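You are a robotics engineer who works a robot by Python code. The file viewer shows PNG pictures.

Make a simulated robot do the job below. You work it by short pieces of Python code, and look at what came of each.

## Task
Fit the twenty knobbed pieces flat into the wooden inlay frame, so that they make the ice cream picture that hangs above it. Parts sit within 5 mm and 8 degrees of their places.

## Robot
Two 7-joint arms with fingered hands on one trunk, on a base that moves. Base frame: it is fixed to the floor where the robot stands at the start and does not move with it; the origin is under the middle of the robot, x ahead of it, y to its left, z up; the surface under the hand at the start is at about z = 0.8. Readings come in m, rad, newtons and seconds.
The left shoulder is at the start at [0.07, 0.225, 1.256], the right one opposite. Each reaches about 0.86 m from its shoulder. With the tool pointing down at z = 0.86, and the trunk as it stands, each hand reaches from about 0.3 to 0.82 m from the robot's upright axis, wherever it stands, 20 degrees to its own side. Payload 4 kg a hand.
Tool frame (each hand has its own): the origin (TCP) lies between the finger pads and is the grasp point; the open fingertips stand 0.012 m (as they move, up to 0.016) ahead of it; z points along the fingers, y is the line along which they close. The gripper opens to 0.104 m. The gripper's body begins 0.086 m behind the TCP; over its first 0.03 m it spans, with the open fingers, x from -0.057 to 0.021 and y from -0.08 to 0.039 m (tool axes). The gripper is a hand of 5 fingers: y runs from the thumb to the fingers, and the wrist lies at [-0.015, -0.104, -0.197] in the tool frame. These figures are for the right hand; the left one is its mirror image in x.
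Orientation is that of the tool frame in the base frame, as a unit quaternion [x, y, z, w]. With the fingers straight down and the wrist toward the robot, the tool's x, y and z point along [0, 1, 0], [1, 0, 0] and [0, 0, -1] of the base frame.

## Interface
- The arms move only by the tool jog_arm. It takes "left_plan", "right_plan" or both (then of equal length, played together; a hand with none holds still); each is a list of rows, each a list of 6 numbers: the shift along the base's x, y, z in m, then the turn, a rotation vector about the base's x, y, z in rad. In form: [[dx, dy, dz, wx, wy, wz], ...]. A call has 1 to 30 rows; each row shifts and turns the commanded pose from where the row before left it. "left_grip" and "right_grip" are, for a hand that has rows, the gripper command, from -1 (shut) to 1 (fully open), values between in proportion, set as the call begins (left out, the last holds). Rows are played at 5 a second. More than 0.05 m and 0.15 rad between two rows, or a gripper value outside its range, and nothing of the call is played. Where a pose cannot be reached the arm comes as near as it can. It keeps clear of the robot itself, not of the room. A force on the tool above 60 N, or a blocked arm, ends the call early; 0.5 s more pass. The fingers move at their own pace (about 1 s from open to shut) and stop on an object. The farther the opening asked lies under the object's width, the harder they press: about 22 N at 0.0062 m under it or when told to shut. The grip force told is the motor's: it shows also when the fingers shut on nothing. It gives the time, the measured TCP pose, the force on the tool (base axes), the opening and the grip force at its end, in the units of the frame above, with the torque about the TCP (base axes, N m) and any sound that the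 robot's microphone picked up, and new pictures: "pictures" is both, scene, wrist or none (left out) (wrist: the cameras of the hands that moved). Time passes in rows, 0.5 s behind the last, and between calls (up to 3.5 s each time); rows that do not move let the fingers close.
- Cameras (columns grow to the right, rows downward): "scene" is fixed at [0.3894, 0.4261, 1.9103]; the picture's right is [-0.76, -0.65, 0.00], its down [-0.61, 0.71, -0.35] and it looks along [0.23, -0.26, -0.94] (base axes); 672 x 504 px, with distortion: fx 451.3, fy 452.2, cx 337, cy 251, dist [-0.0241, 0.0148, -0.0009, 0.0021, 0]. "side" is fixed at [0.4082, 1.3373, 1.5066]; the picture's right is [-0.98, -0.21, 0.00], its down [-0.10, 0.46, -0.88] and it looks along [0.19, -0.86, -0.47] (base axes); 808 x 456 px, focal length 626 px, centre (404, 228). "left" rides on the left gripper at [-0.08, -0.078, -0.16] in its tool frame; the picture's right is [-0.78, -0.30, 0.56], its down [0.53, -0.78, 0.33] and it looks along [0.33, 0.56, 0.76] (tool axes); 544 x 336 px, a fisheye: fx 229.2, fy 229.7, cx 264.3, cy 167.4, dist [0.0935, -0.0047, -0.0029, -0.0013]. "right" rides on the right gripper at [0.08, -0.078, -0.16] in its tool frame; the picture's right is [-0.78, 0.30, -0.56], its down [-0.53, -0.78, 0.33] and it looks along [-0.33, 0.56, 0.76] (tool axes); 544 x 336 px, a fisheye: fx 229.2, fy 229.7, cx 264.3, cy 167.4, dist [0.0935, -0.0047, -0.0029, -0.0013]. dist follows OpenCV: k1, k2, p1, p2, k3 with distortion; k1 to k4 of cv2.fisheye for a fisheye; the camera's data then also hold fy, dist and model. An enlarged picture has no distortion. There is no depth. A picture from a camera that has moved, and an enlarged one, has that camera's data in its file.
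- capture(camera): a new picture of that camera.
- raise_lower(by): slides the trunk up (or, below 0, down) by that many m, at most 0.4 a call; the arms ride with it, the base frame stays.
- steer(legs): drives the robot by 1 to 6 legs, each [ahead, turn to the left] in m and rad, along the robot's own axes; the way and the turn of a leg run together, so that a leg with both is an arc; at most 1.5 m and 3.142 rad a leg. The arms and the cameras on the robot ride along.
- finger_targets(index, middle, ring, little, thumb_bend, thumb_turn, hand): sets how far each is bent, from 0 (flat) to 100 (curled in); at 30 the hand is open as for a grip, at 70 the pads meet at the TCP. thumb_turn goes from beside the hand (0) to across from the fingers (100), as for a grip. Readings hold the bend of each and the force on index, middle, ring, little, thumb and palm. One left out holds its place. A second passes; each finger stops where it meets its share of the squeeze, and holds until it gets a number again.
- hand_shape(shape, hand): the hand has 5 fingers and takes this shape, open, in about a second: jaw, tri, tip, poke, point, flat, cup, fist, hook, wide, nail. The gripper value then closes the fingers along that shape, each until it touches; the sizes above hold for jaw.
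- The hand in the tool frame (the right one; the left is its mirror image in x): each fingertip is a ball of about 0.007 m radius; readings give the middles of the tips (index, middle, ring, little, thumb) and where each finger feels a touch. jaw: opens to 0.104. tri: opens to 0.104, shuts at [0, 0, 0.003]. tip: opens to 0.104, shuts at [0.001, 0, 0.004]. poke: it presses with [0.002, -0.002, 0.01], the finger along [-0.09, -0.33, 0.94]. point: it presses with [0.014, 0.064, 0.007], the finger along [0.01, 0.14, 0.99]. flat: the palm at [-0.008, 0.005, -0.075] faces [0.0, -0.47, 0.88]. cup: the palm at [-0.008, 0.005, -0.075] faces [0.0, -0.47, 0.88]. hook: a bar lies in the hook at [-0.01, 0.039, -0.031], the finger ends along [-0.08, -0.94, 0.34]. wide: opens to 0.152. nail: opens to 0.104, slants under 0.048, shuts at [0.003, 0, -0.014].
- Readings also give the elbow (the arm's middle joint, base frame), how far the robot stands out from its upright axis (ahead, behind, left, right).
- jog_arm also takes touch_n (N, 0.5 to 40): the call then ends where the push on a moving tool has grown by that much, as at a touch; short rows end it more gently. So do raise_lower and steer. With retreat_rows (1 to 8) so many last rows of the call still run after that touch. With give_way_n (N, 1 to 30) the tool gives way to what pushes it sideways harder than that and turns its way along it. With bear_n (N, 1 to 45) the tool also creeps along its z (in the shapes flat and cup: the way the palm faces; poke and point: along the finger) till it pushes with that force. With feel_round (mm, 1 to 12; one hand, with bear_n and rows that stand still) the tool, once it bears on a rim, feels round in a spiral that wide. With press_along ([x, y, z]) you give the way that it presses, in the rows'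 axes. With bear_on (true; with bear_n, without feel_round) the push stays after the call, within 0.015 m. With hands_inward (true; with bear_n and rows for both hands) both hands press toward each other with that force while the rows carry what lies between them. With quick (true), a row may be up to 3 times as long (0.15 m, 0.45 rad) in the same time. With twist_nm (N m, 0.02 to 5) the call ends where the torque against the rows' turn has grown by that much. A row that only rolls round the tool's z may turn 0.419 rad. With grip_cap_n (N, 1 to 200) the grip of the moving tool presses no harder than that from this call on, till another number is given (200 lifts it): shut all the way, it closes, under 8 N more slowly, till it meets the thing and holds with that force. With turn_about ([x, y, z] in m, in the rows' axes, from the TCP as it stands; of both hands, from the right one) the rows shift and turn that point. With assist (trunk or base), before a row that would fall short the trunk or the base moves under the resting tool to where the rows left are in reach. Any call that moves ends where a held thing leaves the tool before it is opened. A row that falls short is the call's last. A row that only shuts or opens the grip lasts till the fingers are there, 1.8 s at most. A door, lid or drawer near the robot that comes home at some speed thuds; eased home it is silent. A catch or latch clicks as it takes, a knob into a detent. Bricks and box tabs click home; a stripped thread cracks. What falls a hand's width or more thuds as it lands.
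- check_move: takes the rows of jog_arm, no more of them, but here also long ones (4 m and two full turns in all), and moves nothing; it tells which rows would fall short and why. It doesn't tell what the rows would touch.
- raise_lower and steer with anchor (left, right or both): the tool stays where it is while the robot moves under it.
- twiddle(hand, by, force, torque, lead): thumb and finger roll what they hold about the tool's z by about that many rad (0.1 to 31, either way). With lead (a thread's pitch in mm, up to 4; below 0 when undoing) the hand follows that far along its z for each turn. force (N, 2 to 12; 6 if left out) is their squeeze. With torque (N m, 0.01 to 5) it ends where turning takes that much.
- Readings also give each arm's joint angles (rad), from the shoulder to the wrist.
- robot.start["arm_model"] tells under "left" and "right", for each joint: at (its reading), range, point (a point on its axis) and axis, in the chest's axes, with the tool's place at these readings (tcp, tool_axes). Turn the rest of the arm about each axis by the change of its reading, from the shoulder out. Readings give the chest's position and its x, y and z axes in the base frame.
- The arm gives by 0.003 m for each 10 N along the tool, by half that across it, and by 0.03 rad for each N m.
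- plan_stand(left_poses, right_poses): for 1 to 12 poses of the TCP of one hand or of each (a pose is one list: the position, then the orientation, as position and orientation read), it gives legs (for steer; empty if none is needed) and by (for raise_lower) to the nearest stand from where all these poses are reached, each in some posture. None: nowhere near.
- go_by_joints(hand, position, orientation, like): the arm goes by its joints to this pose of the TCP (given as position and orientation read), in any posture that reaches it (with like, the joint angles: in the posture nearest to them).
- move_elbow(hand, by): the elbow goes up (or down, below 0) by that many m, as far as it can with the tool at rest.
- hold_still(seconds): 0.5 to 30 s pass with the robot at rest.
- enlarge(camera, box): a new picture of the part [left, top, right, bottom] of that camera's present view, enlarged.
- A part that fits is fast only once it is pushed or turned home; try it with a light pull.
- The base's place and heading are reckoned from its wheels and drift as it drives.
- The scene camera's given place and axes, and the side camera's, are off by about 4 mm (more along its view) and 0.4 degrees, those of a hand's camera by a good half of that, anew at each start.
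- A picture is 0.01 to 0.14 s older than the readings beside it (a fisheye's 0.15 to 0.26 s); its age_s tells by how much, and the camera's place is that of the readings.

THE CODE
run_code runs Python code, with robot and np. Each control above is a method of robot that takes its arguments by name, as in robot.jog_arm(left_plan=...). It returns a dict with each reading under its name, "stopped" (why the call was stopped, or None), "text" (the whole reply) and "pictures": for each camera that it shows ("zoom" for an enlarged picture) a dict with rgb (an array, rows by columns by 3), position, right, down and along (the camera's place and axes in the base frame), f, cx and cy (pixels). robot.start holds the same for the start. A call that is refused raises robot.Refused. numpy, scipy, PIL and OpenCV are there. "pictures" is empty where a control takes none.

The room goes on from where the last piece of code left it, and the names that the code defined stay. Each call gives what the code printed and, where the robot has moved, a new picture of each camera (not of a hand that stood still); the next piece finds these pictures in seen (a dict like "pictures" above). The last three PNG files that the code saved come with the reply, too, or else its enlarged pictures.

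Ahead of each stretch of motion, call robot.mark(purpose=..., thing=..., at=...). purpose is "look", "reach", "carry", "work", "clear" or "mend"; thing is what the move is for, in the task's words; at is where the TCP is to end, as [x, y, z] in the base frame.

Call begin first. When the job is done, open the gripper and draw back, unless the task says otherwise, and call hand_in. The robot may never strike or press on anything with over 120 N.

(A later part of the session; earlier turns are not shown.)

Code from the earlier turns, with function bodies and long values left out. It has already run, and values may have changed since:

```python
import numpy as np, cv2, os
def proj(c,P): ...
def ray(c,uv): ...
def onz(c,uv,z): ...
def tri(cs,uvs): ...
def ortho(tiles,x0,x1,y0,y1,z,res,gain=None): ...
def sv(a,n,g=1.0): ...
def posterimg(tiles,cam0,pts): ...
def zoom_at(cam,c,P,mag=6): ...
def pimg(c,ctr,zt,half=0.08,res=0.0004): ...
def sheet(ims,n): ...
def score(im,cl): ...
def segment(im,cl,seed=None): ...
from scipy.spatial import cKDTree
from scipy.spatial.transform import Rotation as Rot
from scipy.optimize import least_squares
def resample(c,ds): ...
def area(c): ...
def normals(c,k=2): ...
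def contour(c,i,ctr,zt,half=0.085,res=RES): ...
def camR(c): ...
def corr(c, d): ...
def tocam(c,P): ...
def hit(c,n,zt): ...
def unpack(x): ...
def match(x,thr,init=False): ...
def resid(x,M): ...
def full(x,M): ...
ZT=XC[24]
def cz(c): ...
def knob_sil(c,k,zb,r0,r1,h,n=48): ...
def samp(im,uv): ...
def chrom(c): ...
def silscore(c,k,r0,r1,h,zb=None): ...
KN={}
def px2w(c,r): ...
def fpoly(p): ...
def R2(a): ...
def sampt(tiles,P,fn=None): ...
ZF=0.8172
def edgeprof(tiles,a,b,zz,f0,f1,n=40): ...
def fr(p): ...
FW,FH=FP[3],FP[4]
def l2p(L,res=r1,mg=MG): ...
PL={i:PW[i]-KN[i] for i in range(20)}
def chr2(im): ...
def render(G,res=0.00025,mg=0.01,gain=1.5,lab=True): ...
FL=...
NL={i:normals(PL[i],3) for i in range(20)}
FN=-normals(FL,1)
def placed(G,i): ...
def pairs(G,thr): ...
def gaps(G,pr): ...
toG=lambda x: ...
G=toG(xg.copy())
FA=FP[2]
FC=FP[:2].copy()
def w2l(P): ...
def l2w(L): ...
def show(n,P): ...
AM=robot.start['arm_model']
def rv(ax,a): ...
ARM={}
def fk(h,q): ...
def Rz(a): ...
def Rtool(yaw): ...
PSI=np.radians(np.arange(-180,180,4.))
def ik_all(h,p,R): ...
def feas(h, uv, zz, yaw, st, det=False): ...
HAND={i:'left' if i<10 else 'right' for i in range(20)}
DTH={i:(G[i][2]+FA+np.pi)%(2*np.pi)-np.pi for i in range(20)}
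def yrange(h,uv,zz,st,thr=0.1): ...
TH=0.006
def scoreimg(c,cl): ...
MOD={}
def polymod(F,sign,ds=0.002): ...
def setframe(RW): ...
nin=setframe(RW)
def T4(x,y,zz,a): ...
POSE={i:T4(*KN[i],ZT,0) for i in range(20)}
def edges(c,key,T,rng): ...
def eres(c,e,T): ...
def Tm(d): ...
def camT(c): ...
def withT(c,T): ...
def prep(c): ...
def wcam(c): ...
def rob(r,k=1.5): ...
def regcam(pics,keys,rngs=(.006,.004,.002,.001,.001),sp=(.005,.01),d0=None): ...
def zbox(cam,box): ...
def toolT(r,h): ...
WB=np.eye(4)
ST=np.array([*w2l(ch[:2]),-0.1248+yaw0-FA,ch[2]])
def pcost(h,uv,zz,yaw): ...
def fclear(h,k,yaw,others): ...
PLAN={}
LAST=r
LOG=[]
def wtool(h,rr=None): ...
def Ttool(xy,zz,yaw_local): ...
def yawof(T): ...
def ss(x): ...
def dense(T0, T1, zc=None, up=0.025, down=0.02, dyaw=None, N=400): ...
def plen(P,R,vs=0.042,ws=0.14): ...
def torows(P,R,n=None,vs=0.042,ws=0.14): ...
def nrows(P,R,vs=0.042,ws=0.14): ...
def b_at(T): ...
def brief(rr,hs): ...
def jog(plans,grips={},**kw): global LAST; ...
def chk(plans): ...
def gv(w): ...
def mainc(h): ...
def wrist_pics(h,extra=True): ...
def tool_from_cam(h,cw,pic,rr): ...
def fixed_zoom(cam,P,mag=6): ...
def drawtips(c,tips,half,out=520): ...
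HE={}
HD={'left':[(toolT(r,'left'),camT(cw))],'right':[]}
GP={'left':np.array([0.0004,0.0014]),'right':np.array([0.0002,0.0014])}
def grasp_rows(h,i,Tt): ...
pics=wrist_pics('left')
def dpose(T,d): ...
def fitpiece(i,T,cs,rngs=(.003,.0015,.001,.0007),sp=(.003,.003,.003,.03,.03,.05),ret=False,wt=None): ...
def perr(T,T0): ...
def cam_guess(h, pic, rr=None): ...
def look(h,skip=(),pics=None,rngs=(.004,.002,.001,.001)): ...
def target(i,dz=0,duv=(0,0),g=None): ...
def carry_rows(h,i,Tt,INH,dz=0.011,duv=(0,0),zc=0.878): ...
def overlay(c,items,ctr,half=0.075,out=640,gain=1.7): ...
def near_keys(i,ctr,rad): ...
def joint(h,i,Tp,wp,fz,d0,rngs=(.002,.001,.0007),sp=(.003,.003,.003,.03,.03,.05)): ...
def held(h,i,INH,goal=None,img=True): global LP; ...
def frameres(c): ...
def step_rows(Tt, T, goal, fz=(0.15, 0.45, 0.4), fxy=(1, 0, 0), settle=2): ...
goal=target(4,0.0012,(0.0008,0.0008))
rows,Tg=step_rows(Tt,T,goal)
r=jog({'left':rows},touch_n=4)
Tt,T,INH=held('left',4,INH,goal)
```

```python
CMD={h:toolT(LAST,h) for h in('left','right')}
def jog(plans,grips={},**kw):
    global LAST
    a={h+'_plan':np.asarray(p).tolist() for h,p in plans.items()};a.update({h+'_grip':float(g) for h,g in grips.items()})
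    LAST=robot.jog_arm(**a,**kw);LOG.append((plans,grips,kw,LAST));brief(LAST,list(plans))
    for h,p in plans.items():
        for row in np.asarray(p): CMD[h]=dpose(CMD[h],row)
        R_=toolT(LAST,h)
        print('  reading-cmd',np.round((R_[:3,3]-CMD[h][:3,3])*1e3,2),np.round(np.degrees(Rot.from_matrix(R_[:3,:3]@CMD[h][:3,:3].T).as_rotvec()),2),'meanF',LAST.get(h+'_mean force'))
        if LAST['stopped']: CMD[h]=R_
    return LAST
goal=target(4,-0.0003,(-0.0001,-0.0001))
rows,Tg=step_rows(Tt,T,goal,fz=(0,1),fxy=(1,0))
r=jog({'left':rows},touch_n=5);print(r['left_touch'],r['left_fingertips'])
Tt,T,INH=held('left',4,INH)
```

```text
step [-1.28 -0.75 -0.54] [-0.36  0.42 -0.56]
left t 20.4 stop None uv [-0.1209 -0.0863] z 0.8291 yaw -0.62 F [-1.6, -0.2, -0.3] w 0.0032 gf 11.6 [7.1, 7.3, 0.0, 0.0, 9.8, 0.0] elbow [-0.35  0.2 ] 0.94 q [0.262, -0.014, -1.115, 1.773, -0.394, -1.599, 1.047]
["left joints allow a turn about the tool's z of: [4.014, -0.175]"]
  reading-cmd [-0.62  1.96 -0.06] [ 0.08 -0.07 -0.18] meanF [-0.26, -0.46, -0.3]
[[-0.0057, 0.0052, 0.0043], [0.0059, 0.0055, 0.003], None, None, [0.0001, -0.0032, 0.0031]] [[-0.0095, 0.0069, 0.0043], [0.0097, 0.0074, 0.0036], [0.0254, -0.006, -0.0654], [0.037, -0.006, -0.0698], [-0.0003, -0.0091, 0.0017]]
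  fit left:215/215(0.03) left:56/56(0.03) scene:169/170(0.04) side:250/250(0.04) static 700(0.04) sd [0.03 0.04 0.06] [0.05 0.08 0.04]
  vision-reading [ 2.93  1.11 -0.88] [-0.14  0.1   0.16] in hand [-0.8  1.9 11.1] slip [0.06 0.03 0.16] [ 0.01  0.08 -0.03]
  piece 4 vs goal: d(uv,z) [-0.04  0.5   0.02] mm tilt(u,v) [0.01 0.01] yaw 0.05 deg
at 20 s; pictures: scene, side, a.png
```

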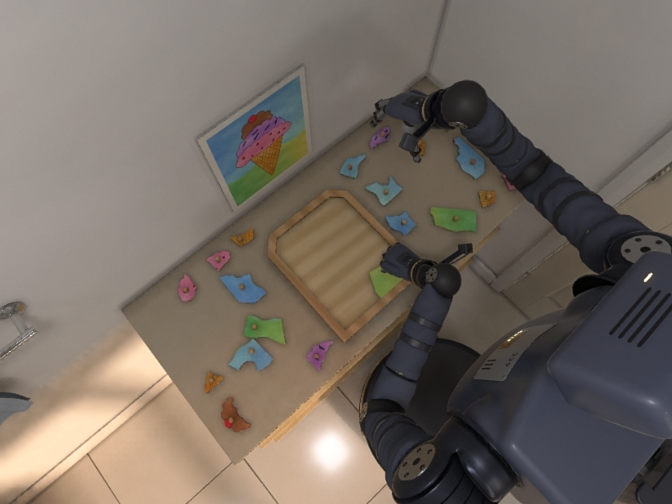

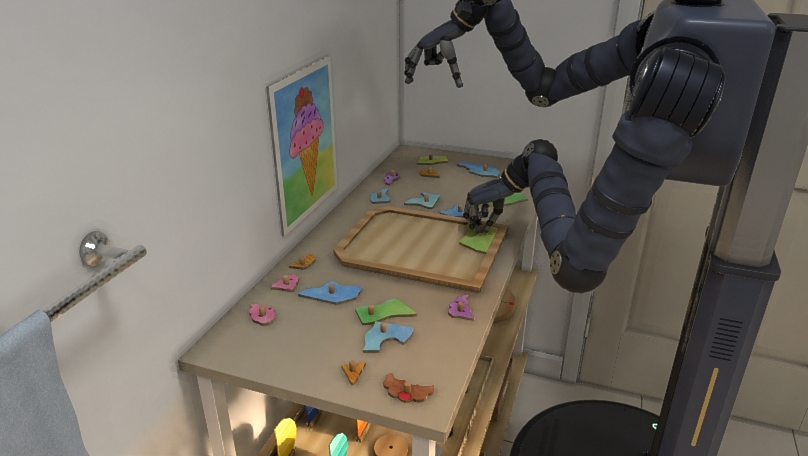

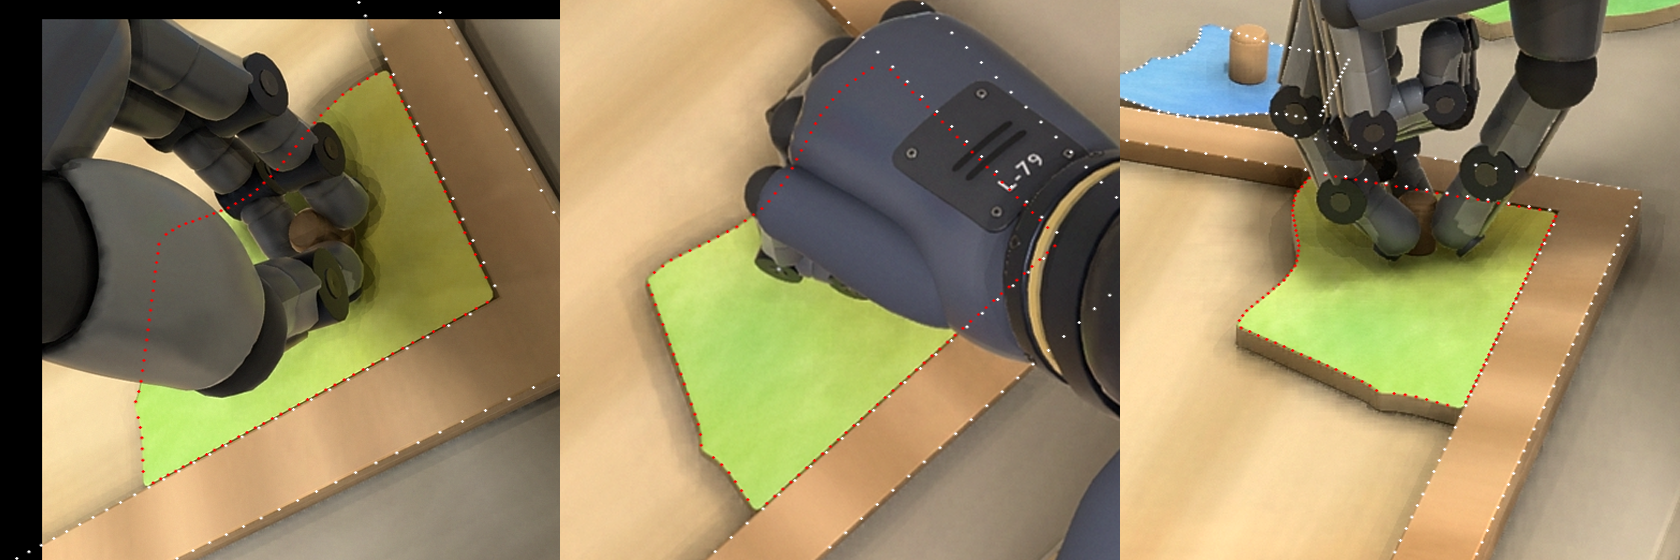

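```python
goal=target(4,-0.0001,(-0.0001,-0.00025))
rows,Tg=step_rows(Tt,T,goal,fz=(1,),fxy=(1,),settle=1)
r=jog({'left':rows})
Tt,T,INH=held('left',4,INH,img=False)
robot.mark(purpose='clear',thing='yellow-green corner piece',at=b_at(Tg))
r=jog({'left':np.zeros((1,6))},{'left':gv(0.022)});print(r['left_fingertips'])
Tt,T,_=held('left',4,INH)
```

```text
step [-0.16 -0.74 -0.12] [ 0.02 -0.01 -0.05]
left t 20.9 stop None uv [-0.1224 -0.0872] z 0.8296 yaw -0.62 F [0.5, -0.2, -0.5] w 0.0032 gf 12.3 [7.2, 7.4, 0.1, 0.1, 9.6, 0.1] elbow [-0.35  0.2 ] 0.94 q [0.262, -0.016, -1.117, 1.772, -0.398, -1.599, 1.049]
["left joints allow a turn about the tool's z of: [3.84, -0.175]"]
  reading-cmd [-2.17  2.    0.56] [ 0.06 -0.06 -0.13] meanF None
  fit left:195/195(0.04) left:49/49(0.04) scene:141/141(0.09) side:180/180(0.09) static 693(0.04) sd [0.05 0.06 0.11] [0.1  0.13 0.05]
  vision-reading [ 4.65  1.9  -1.62] [-0.14  0.09  0.18] in hand [-1.2  1.5 10.1] slip [-0.4  -0.43 -0.93] [ 0.53 -0.48  0.13]
  piece 4 vs goal: d(uv,z) [-0.5   0.19  0.68] mm tilt(u,v) [0.54 0.48] yaw -0.07 deg
left t 22.0 stop None uv [-0.1227 -0.0875] z 0.8299 yaw -0.62 F [-0.3, -0.6, 0.7] w 0.0237 gf 0.0 [0.1, 0.0, 0.0, 0.1, 0.1, 0.0] elbow [-0.35  0.2 ] 0.94 q [0.262, -0.017, -1.117, 1.772, -0.396, -1.6, 1.049]
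["left joints allow a turn about the tool's z of: [3.84, -0.175]"]
  reading-cmd [-2.47  1.8   0.86] [ 0.06 -0.06 -0.13] meanF [0.41, -0.16, -0.07]
[[-0.0082, 0.0181, 0.0042], [0.0094, 0.0191, 0.0045], [0.0252, -0.007, -0.0562], [0.0359, -0.009, -0.0617], [0.0007, -0.0196, 0.0032]]
  fit left:202/205(0.03) left:55/55(0.02) scene:160/160(0.04) side:187/188(0.03) static 615(0.05) sd [0.05 0.05 0.1 ] [0.09 0.11 0.05]
  vision-reading [ 4.21  1.36 -1.52] [-0.07  0.14  0.16] in hand [-1.   2.3 11.6] slip [0.25 0.83 1.48] [-0.01  0.17 -0.02]
  piece 4 vs goal: d(uv,z) [-0.26 -0.35 -0.36] mm tilt(u,v) [0.59 0.26] yaw -0.06 deg
at 22 s; pictures: scene, left, side, a.png
```

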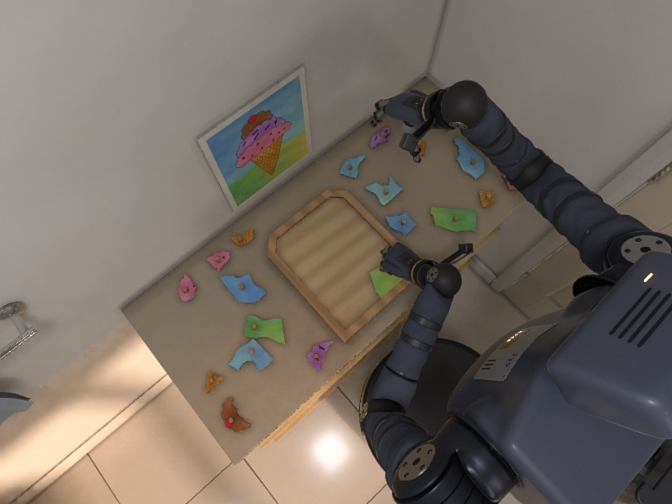

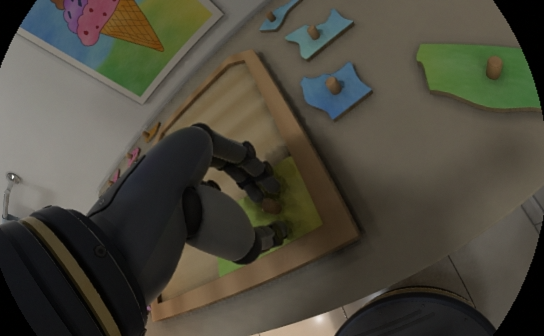

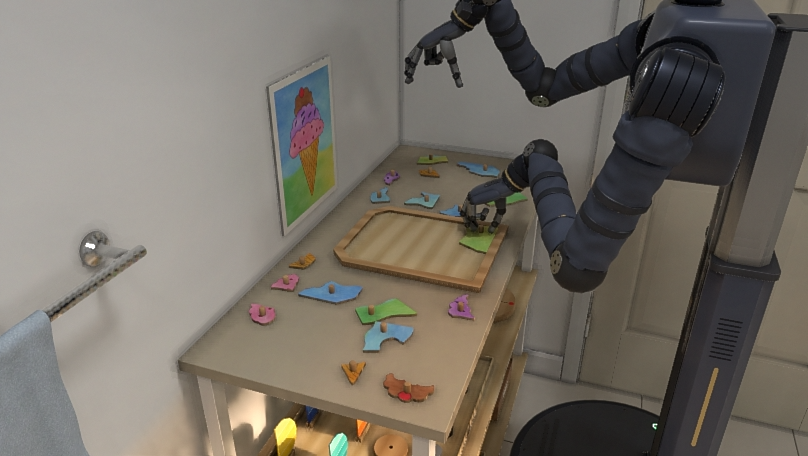

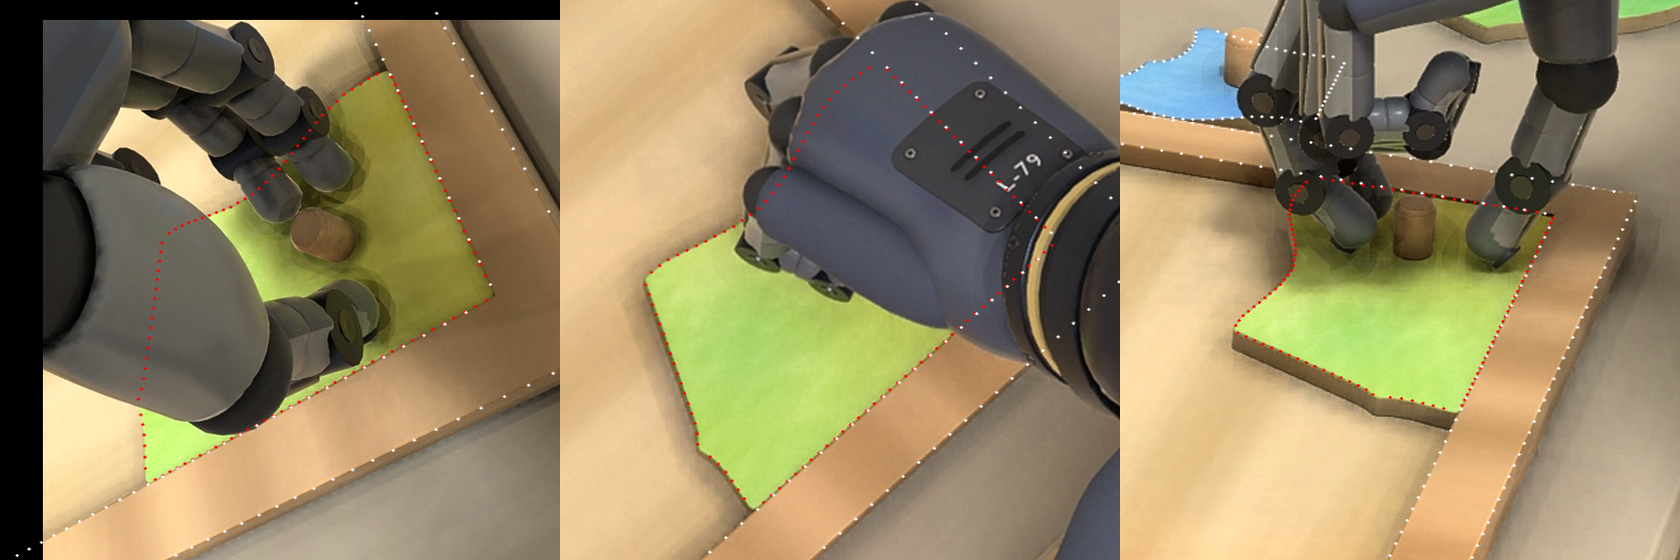

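```python
POSE[4]=target(4,0,(-0.00026,-0.0003))
def psi_of(h,rr=None):
    rr=rr or LAST;q=np.array(rr[h+'_joint angles']);p,R,_=fk(h,q);o=ik_all(h,p,R);return np.degrees(PSI[np.argmin(np.linalg.norm(o[0]-q,axis=1))])
print([psi_of('left',l if isinstance(l,dict) else l[3]) for l in LOG])
for i in range(10,20):
    for y in ([PLAN[i][0]] if i!=17 else np.radians([90,105,125])):
        m,Q,El,Ez=feas('right',w2l(KN[i]),.825,y,ST,True);ps=np.degrees(PSI)
        js=[np.argmin(abs(ps-a)) for a in(20,40,60,80,100)]
        print(i,round(np.degrees(y)),'elbow v',np.round(El[js,1],2),'z',np.round(Ez[js],2),'margin',np.round(m[js],2))
for y in (-42,-27,-7):
    m,Q,El,Ez=feas('right',G[17][:2],.835,np.radians(y),ST,True);print(y,np.round(m[js],2),np.round(Q[js[1]],2))
```

```text
[np.float64(48.00000000000001), np.float64(48.00000000000001), np.float64(48.00000000000001), np.float64(16.0), np.float64(16.0), np.float64(16.0), np.float64(16.0), np.float64(16.0)]
10 -55 elbow v [-0.21 -0.24 -0.26 -0.26 -0.26] z [1.05 1.07 1.09 1.12 1.15] margin [0.37 0.39 0.39 0.39 0.39]
11 0 elbow v [-0.32 -0.35 -0.38 -0.4  -0.4 ] z [1.04 1.06 1.08 1.12 1.15] margin [0.49 0.49 0.49 0.49 0.49]
12 -30 elbow v [-0.29 -0.35 -0.39 -0.42 -0.41] z [0.96 0.99 1.04 1.1  1.17] margin [0.42 0.55 0.58 0.5  0.52]
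13 -105 elbow v [-0.29 -0.31 -0.33 -0.35 -0.35] z [1.06 1.07 1.09 1.12 1.15] margin [0.32 0.3  0.33 0.34 0.34]
14 -25 elbow v [-0.37 -0.41 -0.44 -0.46 -0.47] z [1.02 1.04 1.07 1.11 1.16] margin [0.59 0.54 0.37 0.26 0.22]
15 90 elbow v [-0.32 -0.38 -0.43 -0.46 -0.47] z [0.96 0.99 1.04 1.1  1.16] margin [0.29 0.51 0.41 0.27 0.24]
16 -50 elbow v [-0.33 -0.41 -0.47 -0.51 -0.53] z [0.95 0.98 1.03 1.1  1.17] margin [ 0.63  0.54  0.23  0.01 -0.08]
17 90 elbow v [-0.34 -0.41 -0.47 -0.51 -0.53] z [0.95 0.98 1.03 1.1  1.17] margin [ 0.08  0.32  0.23  0.01 -0.08]
17 105 elbow v [-0.34 -0.41 -0.47 -0.51 -0.52] z [0.95 0.99 1.04 1.1  1.17] margin [-0.04  0.19  0.24  0.05 -0.04]
17 125 elbow v [-0.34 -0.41 -0.46 -0.49 -0.51] z [0.96 0.99 1.04 1.1  1.16] margin [-0.19  0.03  0.28  0.11  0.04]
18 40 elbow v [-0.33 -0.4  -0.46 -0.51 -0.54] z [0.94 0.98 1.03 1.1  1.17] margin [ 0.37  0.59  0.28  0.02 -0.14]
19 -5 elbow v [-0.33 -0.39 -0.44 -0.5  -0.54] z [0.94 0.98 1.03 1.1  1.17] margin [ 0.62  0.65  0.35  0.09 -0.1 ]
-42 [-0.03 -0.07 -0.02  0.12  0.21] [ 0.63 -0.08 -1.38  1.57  0.02 -2.08  1.99]
-27 [-0.09  0.05  0.08  0.2   0.27] [ 0.61 -0.   -1.39  1.68 -0.04 -1.96  1.76]
-7 [0.07 0.25 0.27 0.36 0.37] [ 0.57  0.1  -1.36  1.8  -0.06 -1.76  1.46]
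at 22 s; pictures: none, as the robot has not moved
```

```python
PLAN[17]=(np.radians(110),PLAN[17][1])
VOFF={'left':np.array([.0018,.0008,-.0005]),'right':np.zeros(3)}   # vision minus reading, typical
def hover(i): 
    T=Ttool(POSE[i][:2,3],ZT+0.038,PLAN[i][0]);T[:2,3]-=T[:2,:2]@GP[HAND[i]];return T
def handpts(h,T):
    s=1 if h=='right' else -1
    L=np.array([[0,0,0,.03],[-.015*s,.02,-.06,.05],[-.015*s,-.03,-.11,.05],[-.015*s,-.07,-.15,.045],[-.015*s,-.104,-.197,.055],[.08*s,-.078,-.16,.03],[.04*s,-.085,-.17,.02]])
    P=L[:,:3]@T[:3,:3].T+T[:3,3]
    S=np.r_[l2w(ST[:2]+[.07,-.225*s]),ST[3]];E=(S+P[4])/2+[0,0,-.12]
    P=np.vstack([P]+[P[4]+(E-P[4])*f for f in(.25,.5,.75,1)])
    return P,np.r_[L[:,3],.05,.055,.06,.07]
def play(T,rows):
    out=[T]
    for row in rows: out.append(dpose(out[-1],np.r_[WB[:3,:3]@row[:3],WB[:3,:3]@row[3:]]))
    return out
def mindist(plans):
    n=max(len(p) for p in plans.values());tr={h:play(wtool(h),plans.get(h,np.zeros((n,6)))) for h in('left','right')};best=[]
    for a,b in zip(tr['left'],tr['right']):
        (P,r1_),(Q,r2_)=handpts('left',a),handpts('right',b)
        best.append((np.linalg.norm(P[:,None]-Q[None],axis=2)-r1_[:,None]-r2_[None]).min())
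    return np.round(best,2)
def vtool(h): T=wtool(h);T[:3,3]+=VOFF[h];return T
def pad(plans,settle=3):
    n=min(30,max(len(p) for p in plans.values())+settle)
    return {h:np.vstack([p,np.zeros((n-len(p),6))]) for h,p in plans.items()}
def reach_rows(h,i,T0=None,zc=0.872):
    T0=vtool(h) if T0 is None else T0
    return torows(*dense(T0,hover(i),zc))
pl=pad({'left':reach_rows('left',5,Tt),'right':reach_rows('right',17)})
print(len(pl['left']),mindist(pl));t_=chk(pl);print(t_)
print(np.round(pl['left'][:5],3))
```

```text
19 [0.08 0.07 0.06 0.08 0.12 0.16 0.21 0.24 0.28 0.32 0.36 0.41 0.44 0.45
 0.45 0.46 0.46 0.46 0.46 0.46]
every row is in reach
left fingertips at the last pose, as now bent (base frame): [[0.684, 0.398, 0.841], [0.696, 0.409, 0.841], [0.687, 0.439, 0.901], [0.693, 0.449, 0.907], [0.661, 0.429, 0.842]]
right fingertips at the last pose, as now bent (base frame): [[0.458, -0.088, 0.841], [0.475, -0.083, 0.84], [0.506, -0.144, 0.899], [0.517, -0.144, 0.905], [0.493, -0.201, 0.842]]
[[ 0.     0.     0.014  0.     0.     0.   ]
 [ 0.003  0.006  0.026  0.     0.001 -0.011]
 [ 0.017  0.035  0.003  0.001  0.005 -0.061]
 [ 0.017  0.036  0.     0.     0.005 -0.062]
 [ 0.017  0.036  0.     0.     0.005 -0.062]]
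at 22 s; pictures: scene, side
```

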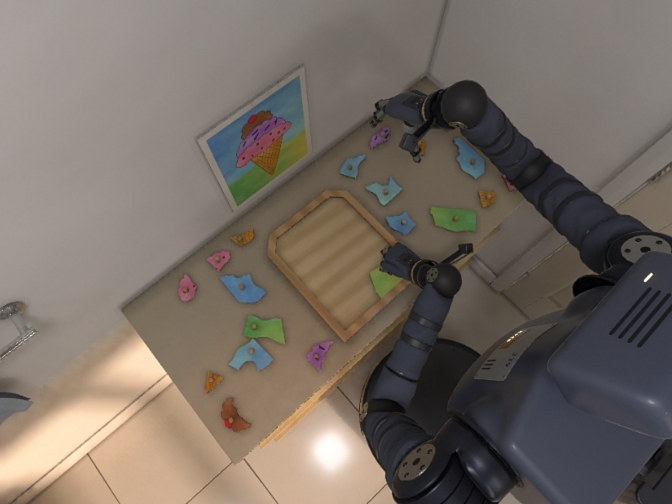

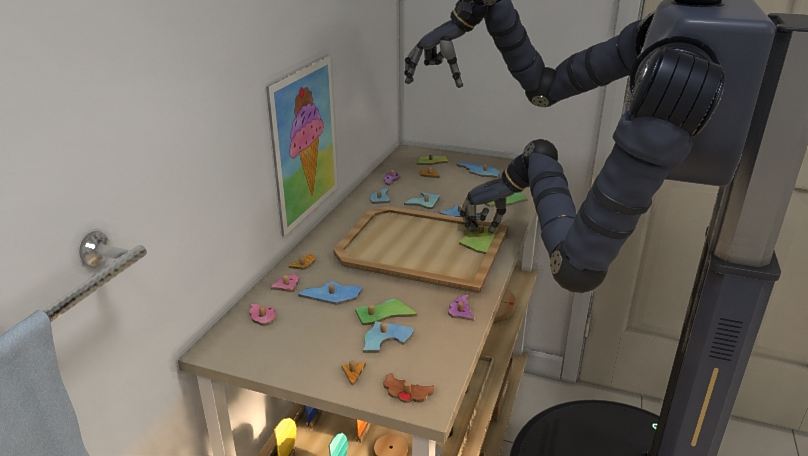

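```python
def placeT(i): return Ttool(l2w(G[i][:2]),ZF+0.02,PLAN[i][0]+PLAN[i][1])
def clear2(a,b):
    P,R=dense(hover(a),placeT(a),0.878,dyaw=PLAN[a][1],N=25);Q,r2_=handpts(HAND[b],hover(b));m=1
    for p,R_ in zip(P,R):
        T=np.eye(4);T[:3,:3]=R_;T[:3,3]=p;A,r1_=handpts(HAND[a],T)
        m=min(m,(np.linalg.norm(A[:,None]-Q[None],axis=2)-r1_[:,None]-r2_[None]).min())
    return m
CM={(a,b):clear2(a,b) for a in range(20) for b in range(20) if HAND[a]!=HAND[b]}
print('    ',*['%3d'%b for b in range(10)])
for a in range(10,20): print(a,' ',*['%3d'%(CM[a,b]*100) for b in range(10)])
print('    ',*['%3d'%b for b in range(10,20)])
for a in range(10): print(a,'  ',*['%3d'%(CM[a,b]*100) for b in range(10,20)])
```

```text
0   1   2   3   4   5   6   7   8   9
10    27  18  15  13   0  25  22  40  36  24
11    16  10   6   3  -5  14   8  27  22  11
12    30  21  17  16   0  26  22  40  37  23
13    22  16  12  11  -5  20  16  32  29  16
14    25  20  18  16  -5  25  21  34  30  17
15     7   0  -2  -5  -7   6  -2  18  14   7
16    27  18  15  14   1  27  21  41  37  24
17     2  -1  -3  -5  -9   4   0  13  11   0
18    10   5   2   0  -9   8   4  21  17   6
19    14   9   6   2  -6  12   7  25  21  10
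      10  11  12  13  14  15  16  17  18  19
0      7  21  10  17  26  12  27  21  33  36
1     -2  11   0   7  17   4  18  11  24  28
2      3  15   7  12  20   8  19  18  26  28
3      9  25  11  25  36  17  35  29  42  44
4     -7   2  -5   0   7   0   6   5  13  15
5      6  19  10  15  25  13  24  20  31  33
6     13  28  12  25  34  14  34  26  39  44
7     -1  10   2   7  15   8  15  13  21  24
8      5  19   5  19  30  11  29  23  36  41
9      4  16   4  17  26   8  27  21  33  37
at 22 s; pictures: none, as the robot has not moved
```

```python
ORDER=[4,17,7,14,5,16,3,15,8,11,6,10,2,12,9,18,0,13,1,19]
for n,i in enumerate(ORDER):
    if i in(4,17): continue
    h=HAND[i];best=[]
    for dth in ([DTH[i]] if abs(DTH[i])<2.5 else [DTH[i],DTH[i]-np.sign(DTH[i])*2*np.pi]):
        for y in np.radians(np.arange(-150,151,5)):
            if abs(y+dth)>2.7: continue
            c1,a1=pcost(h,w2l(KN[i]),.822,y);c2,a2=pcost(h,G[i][:2],.832,y+dth)
            fc=fclear(h,G[i][:2],y+dth,[G[j][:2] for j in ORDER[:n]])
            best.append((c1+c2+0.2*(c1*c1+c2*c2)+(5 if fc<0.007 else 0),y,dth,a1,a2,fc))
    best.sort(key=lambda b:b[0]);b=best[0];PLAN[i]=(b[1],b[2])
    print(i,h,'cost %.1f pick %d place %d fc %.3f'%(b[0],np.degrees(b[1]),np.degrees(b[1]+b[2]),b[5]))
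print([(a,b,round(clear2(a,b),2)) for a,b in zip(ORDER[1:-1],ORDER[2:])])
pl=pad({'left':reach_rows('left',7,Tt),'right':reach_rows('right',17)})
print(len(pl['left']),mindist(pl).min());t_=chk(pl);print(t_[:200])
assert t_.startswith('every row')
robot.mark(purpose='reach',thing='green corner piece',at=b_at(hover(17)))
r=jog(pl,{'left':gv(0.024),'right':gv(0.024)})
print(psi_of('left'),psi_of('right'))
```

```text
7 left cost 0.8 pick -59 place 3 fc 0.053
14 right cost 0.1 pick -25 place 39 fc 0.023
5 left cost 0.4 pick -35 place 14 fc 0.021
16 right cost 0.3 pick -50 place 41 fc 0.139
3 left cost 0.4 pick 45 place -44 fc 0.108
15 right cost 0.7 pick 90 place -2 fc 0.023
8 left cost 0.2 pick 40 place -44 fc 0.038
11 right cost 0.1 pick 0 place 23 fc 0.010
6 left cost 1.1 pick 55 place -129 fc 0.017
10 right cost 0.9 pick -55 place 96 fc 0.034
2 left cost 2.3 pick -40 place -28 fc 0.008
12 right cost 0.4 pick -29 place 57 fc 0.034
9 left cost 0.2 pick -20 place -50 fc 0.014
18 right cost 0.7 pick 40 place -16 fc 0.007
0 left cost 0.1 pick 0 place -20 fc 0.016
13 right cost 1.0 pick -10 place 144 fc 0.008
1 left cost 0.2 pick -10 place -13 fc 0.009
19 right cost 0.3 pick 5 place 8 fc 0.008
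[(17, 7, np.float64(0.13)), (7, 14, np.float64(0.16)), (14, 5, np.float64(0.26)), (5, 16, np.float64(0.25)), (16, 3, np.float64(0.14)), (3, 15, np.float64(0.18)), (15, 8, np.float64(0.15)), (8, 11, np.float64(0.2)), (11, 6, np.float64(0.08)), (6, 10, np.float64(0.14)), (10, 2, np.float64(0.16)), (2, 12, np.float64(0.07)), (12, 9, np.float64(0.24)), (9, 18, np.float64(0.34)), (18, 0, np.float64(0.11)), (0, 13, np.float64(0.24)), (13, 1, np.float64(0.16)), (1, 19, np.float64(0.29))]
19 0.06
every row is in reach
left fingertips at the last pose, as now bent (base frame): [[0.664, 0.553, 0.841], [0.68, 0.559, 0.841], [0.685, 0.589, 0.901], [0.694, 0.596, 0.907], [0.657, 0.592, 0.842]]
rig
left t 25.8 stop None uv [-0.0288  0.4332] z 0.8467 yaw -60.54 F [0.3, -0.6, -0.4] w 0.0258 gf 0.1 [0.0, 0.0, 0.1, 0.1, 0.0, 0.0] elbow [-0.37  0.51] 1.12 q [0.421, 1.112, -0.604, 1.295, 1.845, -1.075, -1.3]
right t 25.8 stop None uv [-0.1225 -0.301 ] z 0.8452 yaw 110.41 F [-0.3, 0.3, 0.5] w 0.0244 gf 0.1 [0.0, 0.1, 0.0, 0.0, 0.0, 0.1] elbow [-0.37 -0.48] 1.06 q [0.274, 0.897, -0.429, 1.663, 1.566, -1.573, -1.592]
["left joints allow a turn about the tool's z of: [1.92, -0.698]", "right joints allow a turn about the tool's z of: [3.665, -2.094]"]
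  reading-cmd [-0.34  1.13 -0.34] [-0.36 -0.15 -0.51] meanF [-0.07, 0.05, -0.16]
  reading-cmd [-0.15  0.09 -1.18] [-0.13  0.1   0.41] meanF [0.03, -0.1, 0.01]
80.0 64.0
at 26 s; pictures: scene, right, left, side
```

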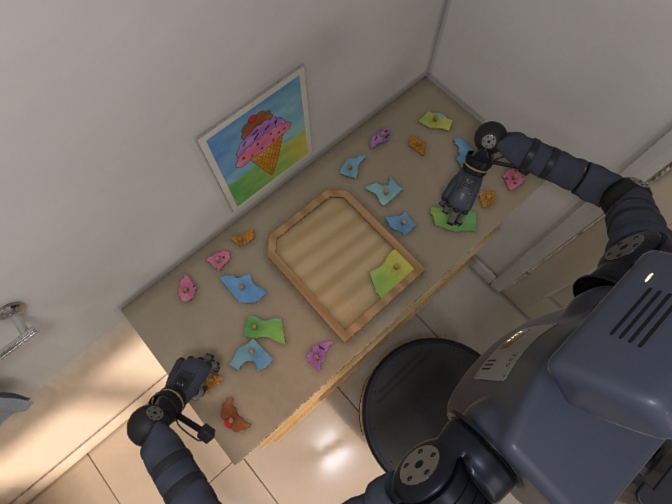

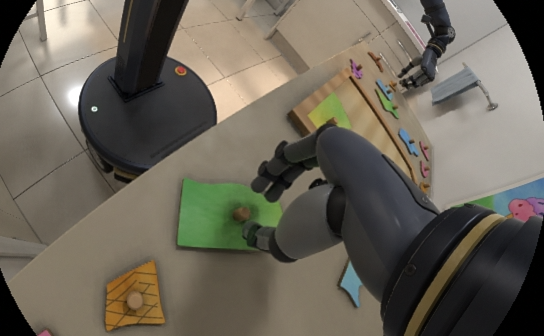

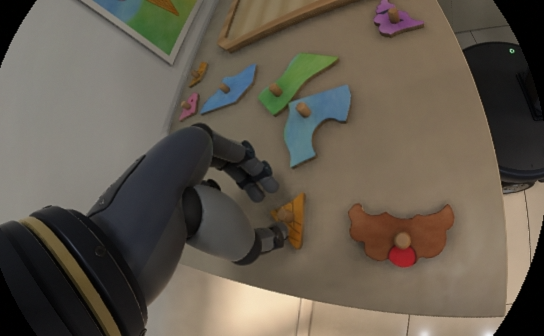

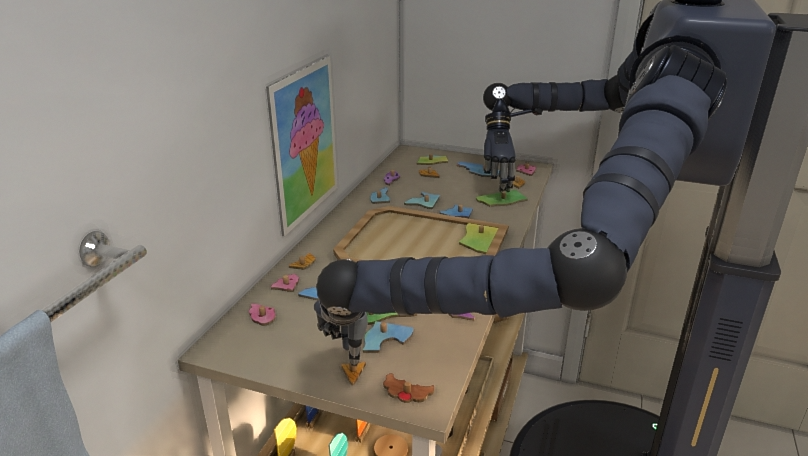

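```python
PLACED=[4]
def remeasure(keys,cams_=('scene',),upd=True,free=False):
    for k in keys:
        ctr=POSE[k][:3,:2]@PL[k].mean(0)+POSE[k][:3,3]
        cs=[fixed_zoom(c,ctr) for c in cams_]
        T_,info=fitpiece(k,POSE[k],cs,rngs=(.0015,.0008,.0005),sp=(.003,.003,.003,.03,.03,.05) if free else (.002,.002,1e-5,1e-4,1e-4,.03))
        if T_ is None: print(k,'not seen');continue
        print('laid',k,perr(T_,target(k)),info)
        if upd and not free: POSE[k]=T_
def framecheck(upd=False):
    cs=[fixed_zoom('scene',np.r_[l2w([a,b]),ZF],5) for a in(-.1,.1) for b in(-.07,.07)]
    T_,info=fitpiece('F',POSE['F'],cs,rngs=(.001,.0006),sp=(.002,.002,1e-5,1e-5,1e-5,.01));print('frame',perr(T_,T4(*FC,ZF,FA)),info)
    return T_
remeasure([4]);remeasure([4],('scene','side'),free=True);_=framecheck()
def jac(h,q):
    a=ARM[h];R=np.eye(3);t=np.zeros(3);P=[];A=[]
    for k in range(7):
        P.append(R@a['P'][k]+t);A.append(R@a['A'][k]);Rk=rv(a['A'][k],q[k]);t=t+R@(a['P'][k]-Rk@a['P'][k]);R=R@Rk
    p=R@a['tcp']+t;P=np.array(P);A=np.array(A)
    return np.vstack([np.cross(A,p-P).T,A.T]),p,R@a['Rt'],P[3]
def simarm(h,q,rows,Wt=np.ones(7),kn=0,qp=None,sub=4):
    Rc=Rz(-0.1245);q=np.array(q,float);_,p,R,_=jac(h,q);E=[];rng=ARM[h]['rng']
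    for row in rows:
        for s in range(sub):
            p=p+Rc.T@row[:3]/sub;R=Rot.from_rotvec(Rc.T@row[3:]/sub).as_matrix()@R
            for it in range(2):
                J,pp,RR,e=jac(h,q);er=np.r_[p-pp,Rot.from_matrix(R@RR.T).as_rotvec()]
                Jw=J/Wt;Ji=(Jw.T@np.linalg.inv(Jw@Jw.T+1e-6*np.eye(6)))/Wt[:,None]
                dq=Ji@er
                if kn and it==0: dq+=(np.eye(7)-Ji@J)@(qp-q)*kn/sub
                q=np.clip(q+dq,rng[:,0],rng[:,1])
        E.append(e)
    return q,np.array(E)
prev=LOG[-2][3]
for h in('left','right'):
    print(h,'real',LAST[h+'_joint angles'])
    for kn in(0,0.02,0.1):
        print(kn,np.round(simarm(h,prev[h+'_joint angles'],pl[h],kn=kn,qp=np.array(AM[h]['at']))[0],3))
```

```text
laid 4 d(uv,z) [-0.32 -0.16 -0.  ] mm tilt(u,v) [ 0. -0.] yaw -0.08 deg scene:190/190(0.04) sd [0.05 0.05 0.01][0.01 0.01 0.07]
laid 4 d(uv,z) [-0.22 -0.35 -0.56] mm tilt(u,v) [0.44 0.1 ] yaw -0.05 deg scene:269/269(0.03) side:160/160(0.03) sd [0.04 0.07 0.11][0.07 0.14 0.04]
frame d(uv,z) [-0.06 -0.02  0.  ] mm tilt(u,v) [-0.  0.] yaw 0.04 deg scene:244/259(0.05) scene:315/334(0.05) scene:417/428(0.08) scene:259/259(0.08) sd [0.02 0.02 0.01][0.   0.   0.01]
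left real [0.421, 1.112, -0.604, 1.295, 1.845, -1.075, -1.3]
0 [ 0.419  1.117 -0.604  1.304  1.84  -1.071 -1.282]
0.02 [ 0.346  1.058 -0.446  1.304  1.742 -1.141 -1.265]
0.1 [ 0.251  0.845 -0.063  1.304  1.446 -1.375 -1.259]
right real [0.274, 0.897, -0.429, 1.663, 1.566, -1.573, -1.592]
0 [ 0.221  0.806 -0.29   1.662  1.478 -1.676 -1.595]
0.02 [ 0.207  0.77  -0.244  1.662  1.444 -1.716 -1.599]
0.1 [ 0.184  0.682 -0.141  1.662  1.359 -1.809 -1.616]
at 26 s; pictures: 205_zoom.png, 206_zoom.png, 207_zoom.png
```

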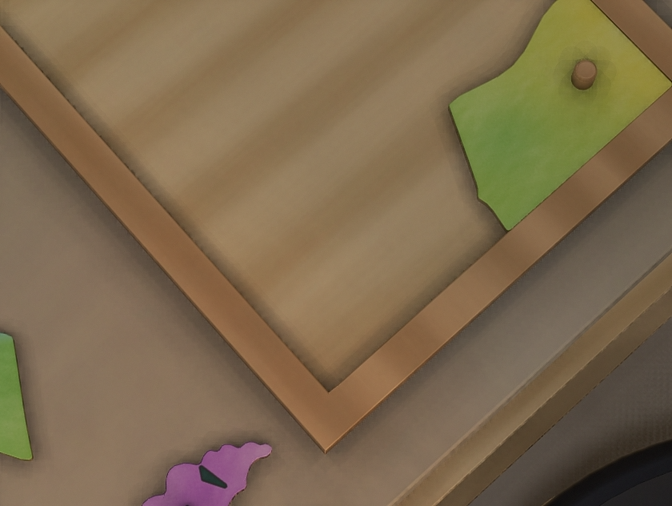

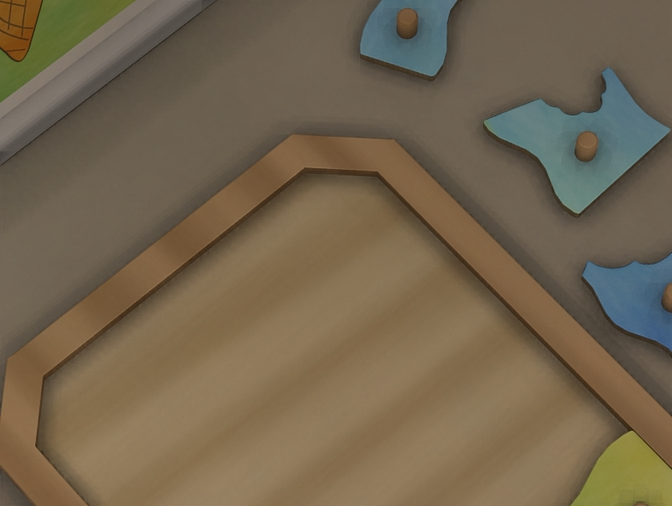

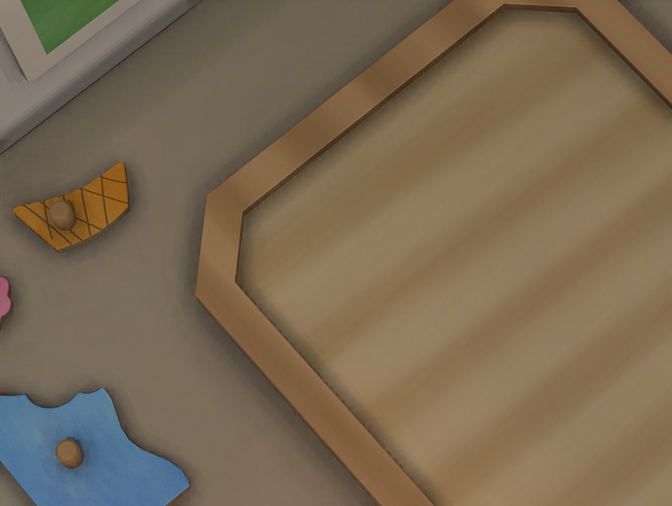

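```python
m4=MOD[4];q=m4[0]@R2(G[4][2]).T+G[4][:2]
ok=(q[:,0]>-FH/2+0.003)
MOD[4]=(m4[0][ok],m4[1][ok],m4[2])
ctr=POSE[4][:3,:2]@PL[4].mean(0)+POSE[4][:3,3]
cs=[fixed_zoom(c,ctr) for c in('scene','side')]
for sp in[(.003,.003,.003,1e-4,1e-4,.05),(.003,.003,.003,.03,.03,.05)]:
    T_,info=fitpiece(4,POSE[4],cs,rngs=(.0015,.0008,.0005),sp=sp);print(perr(T_,target(4)),info)
MOD[4]=m4
sv(np.hstack([overlay(c,[],ctr,0.07,800) for c in cs]),'a.png')
```

```text
d(uv,z) [-0.27 -0.37 -0.77] mm tilt(u,v) [0. 0.] yaw -0.06 deg scene:183/183(0.03) side:172/172(0.05) sd [0.04 0.06 0.06][0.01 0.01 0.06]
d(uv,z) [-0.28 -0.37 -0.75] mm tilt(u,v) [-0.02  0.05] yaw -0.04 deg scene:173/173(0.03) side:194/194(0.04) sd [0.04 0.06 0.06][0.04 0.1  0.06]
at 26 s; pictures: a.png
```

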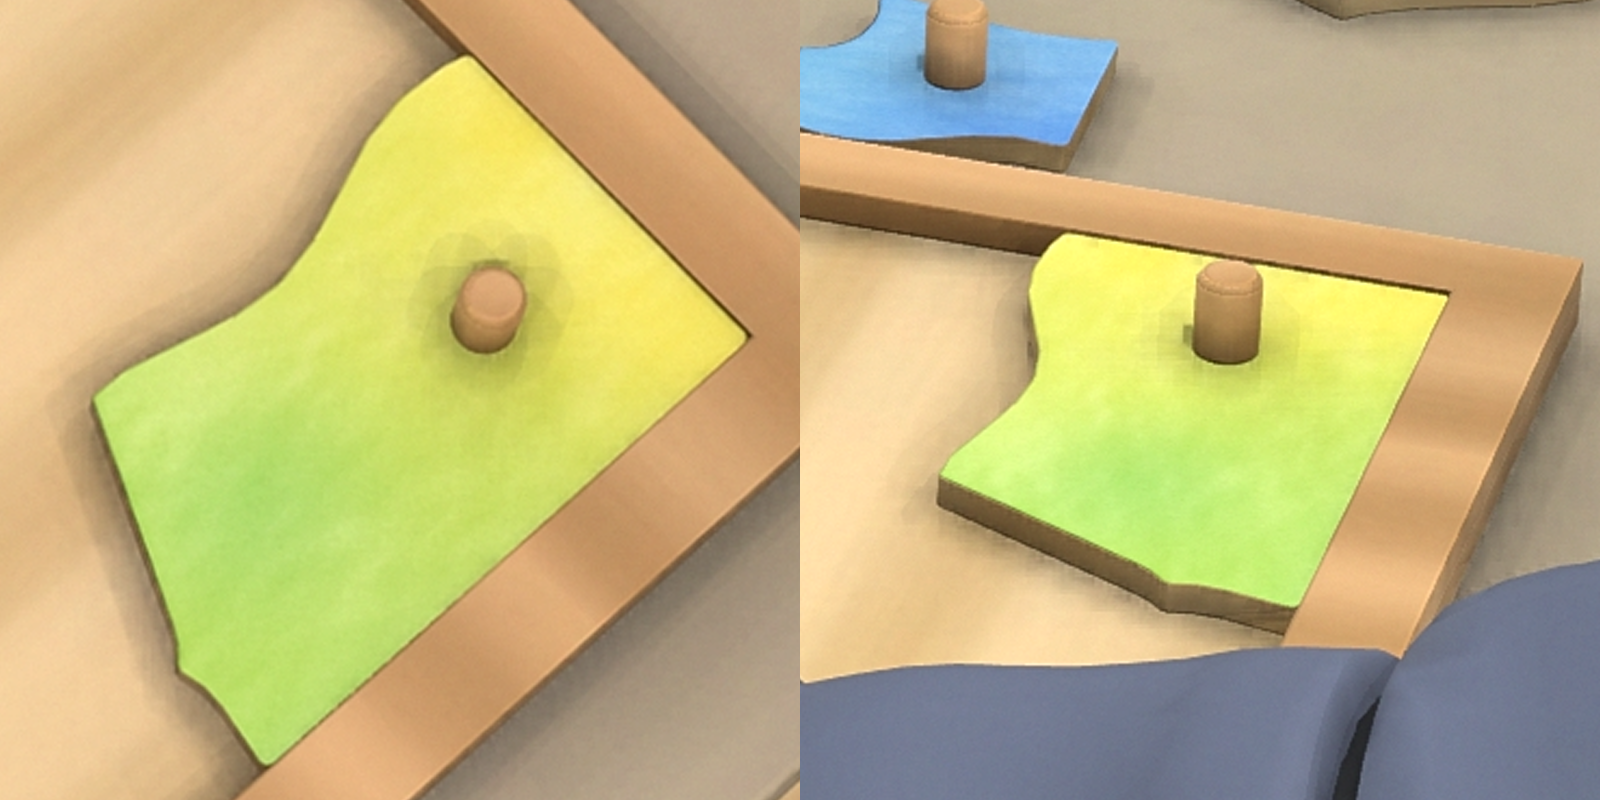

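```python
ZP=ZF-0.00077
def target(i,dz=0,duv=(0,0),g=None):
    g=G[i] if g is None else g
    return T4(*l2w(g[:2]+np.array(duv)),ZP+dz,g[2]+FA)
POSE[4]=target(4,0,g=G[4]+[-.00027,-.00037,np.radians(-.06)])
_edges0=edges
OCC={}
def sdpoly(P,N,q):
    d,j=cKDTree(P).query(q);return d*np.sign(((q-P[j])*N[j]).sum(1))
FTREE=cKDTree(FL)
def edges(c,key,T,rng):
    e=_edges0(c,key,T,rng)
    if e is None: return None
    p=MOD[key][0][e['idx']];P3=p@T[:3,:2].T+T[:3,3];keep=np.ones(len(p),bool);v=c['position']-P3
    if key!='F' and np.abs(w2l(T[:3,3])).max()<0.15 and abs(w2l(T[:3,3])[1])<0.12:
        low=P3[:,2]<ZF+0.0003
        if low.any():
            q=w2l(P3+v*((ZF-P3[:,2])/v[:,2])[:,None]);d,j=FTREE.query(q);sd_=((q-FL[j])*FN[j]).sum(1)
            toward=(w2l(c['position'])-w2l(P3));toward=(toward*FN[j]).sum(1)<0
            keep&=~(low&toward&(sd_<0.0004))
    for k,Tk in OCC.items():
        if k==key: continue
        for dz in(0,-TH):
            o=(P3-Tk[:3,3])@Tk[:3,:3];d=v@Tk[:3,:3];t=(dz-o[:,2])/d[:,2]
            q=o[:,:2]+d[:,:2]*t[:,None];keep&=~((t>0.0003/np.linalg.norm(d,axis=1))&(sdpoly(PL[k],NL[k],q)<0.0006))
    if keep.sum()<4: return None
    return {a:(b[keep] if isinstance(b,np.ndarray) else b) for a,b in e.items()}
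Tt,wp=look('right')
tips=np.array(LAST['right_fingertips'])[[0,1,4]]@Tt[:3,:3].T+Tt[:3,3]
vs=[wp[0],fixed_zoom('scene',Tt[:3,3]),fixed_zoom('side',Tt[:3,3])]
print(LAST['right_fingertips'])
sv(np.hstack([drawtips(c,tips,0.04*c['f']/np.linalg.norm(tips.mean(0)-c['position'])) for c in vs]),'a.png')
TtL,wpL=look('left')
tips=np.array(LAST['left_fingertips'])[[0,1,4]]@TtL[:3,:3].T+TtL[:3,3]
vs=[wpL[0],fixed_zoom('scene',TtL[:3,3]),fixed_zoom('side',TtL[:3,3])]
sv(np.hstack([drawtips(c,tips,0.04*c['f']/np.linalg.norm(tips.mean(0)-c['position'])) for c in vs]),'b.png')
```

```text
reg right 346 0.026 vision-reading [ 1.55  2.63 -0.32] [-0.13  0.04  0.07]
[[0.008, 0.0201, 0.0041], [-0.0077, 0.0197, 0.004], [-0.0251, -0.0066, -0.0544], [-0.0361, -0.0085, -0.0611], [0.0002, -0.0198, 0.0034]]
reg left 670 0.056 vision-reading [ 1.23 -0.25 -1.32] [0.09 0.05 0.17]
at 26 s; pictures: a.png, b.png
```

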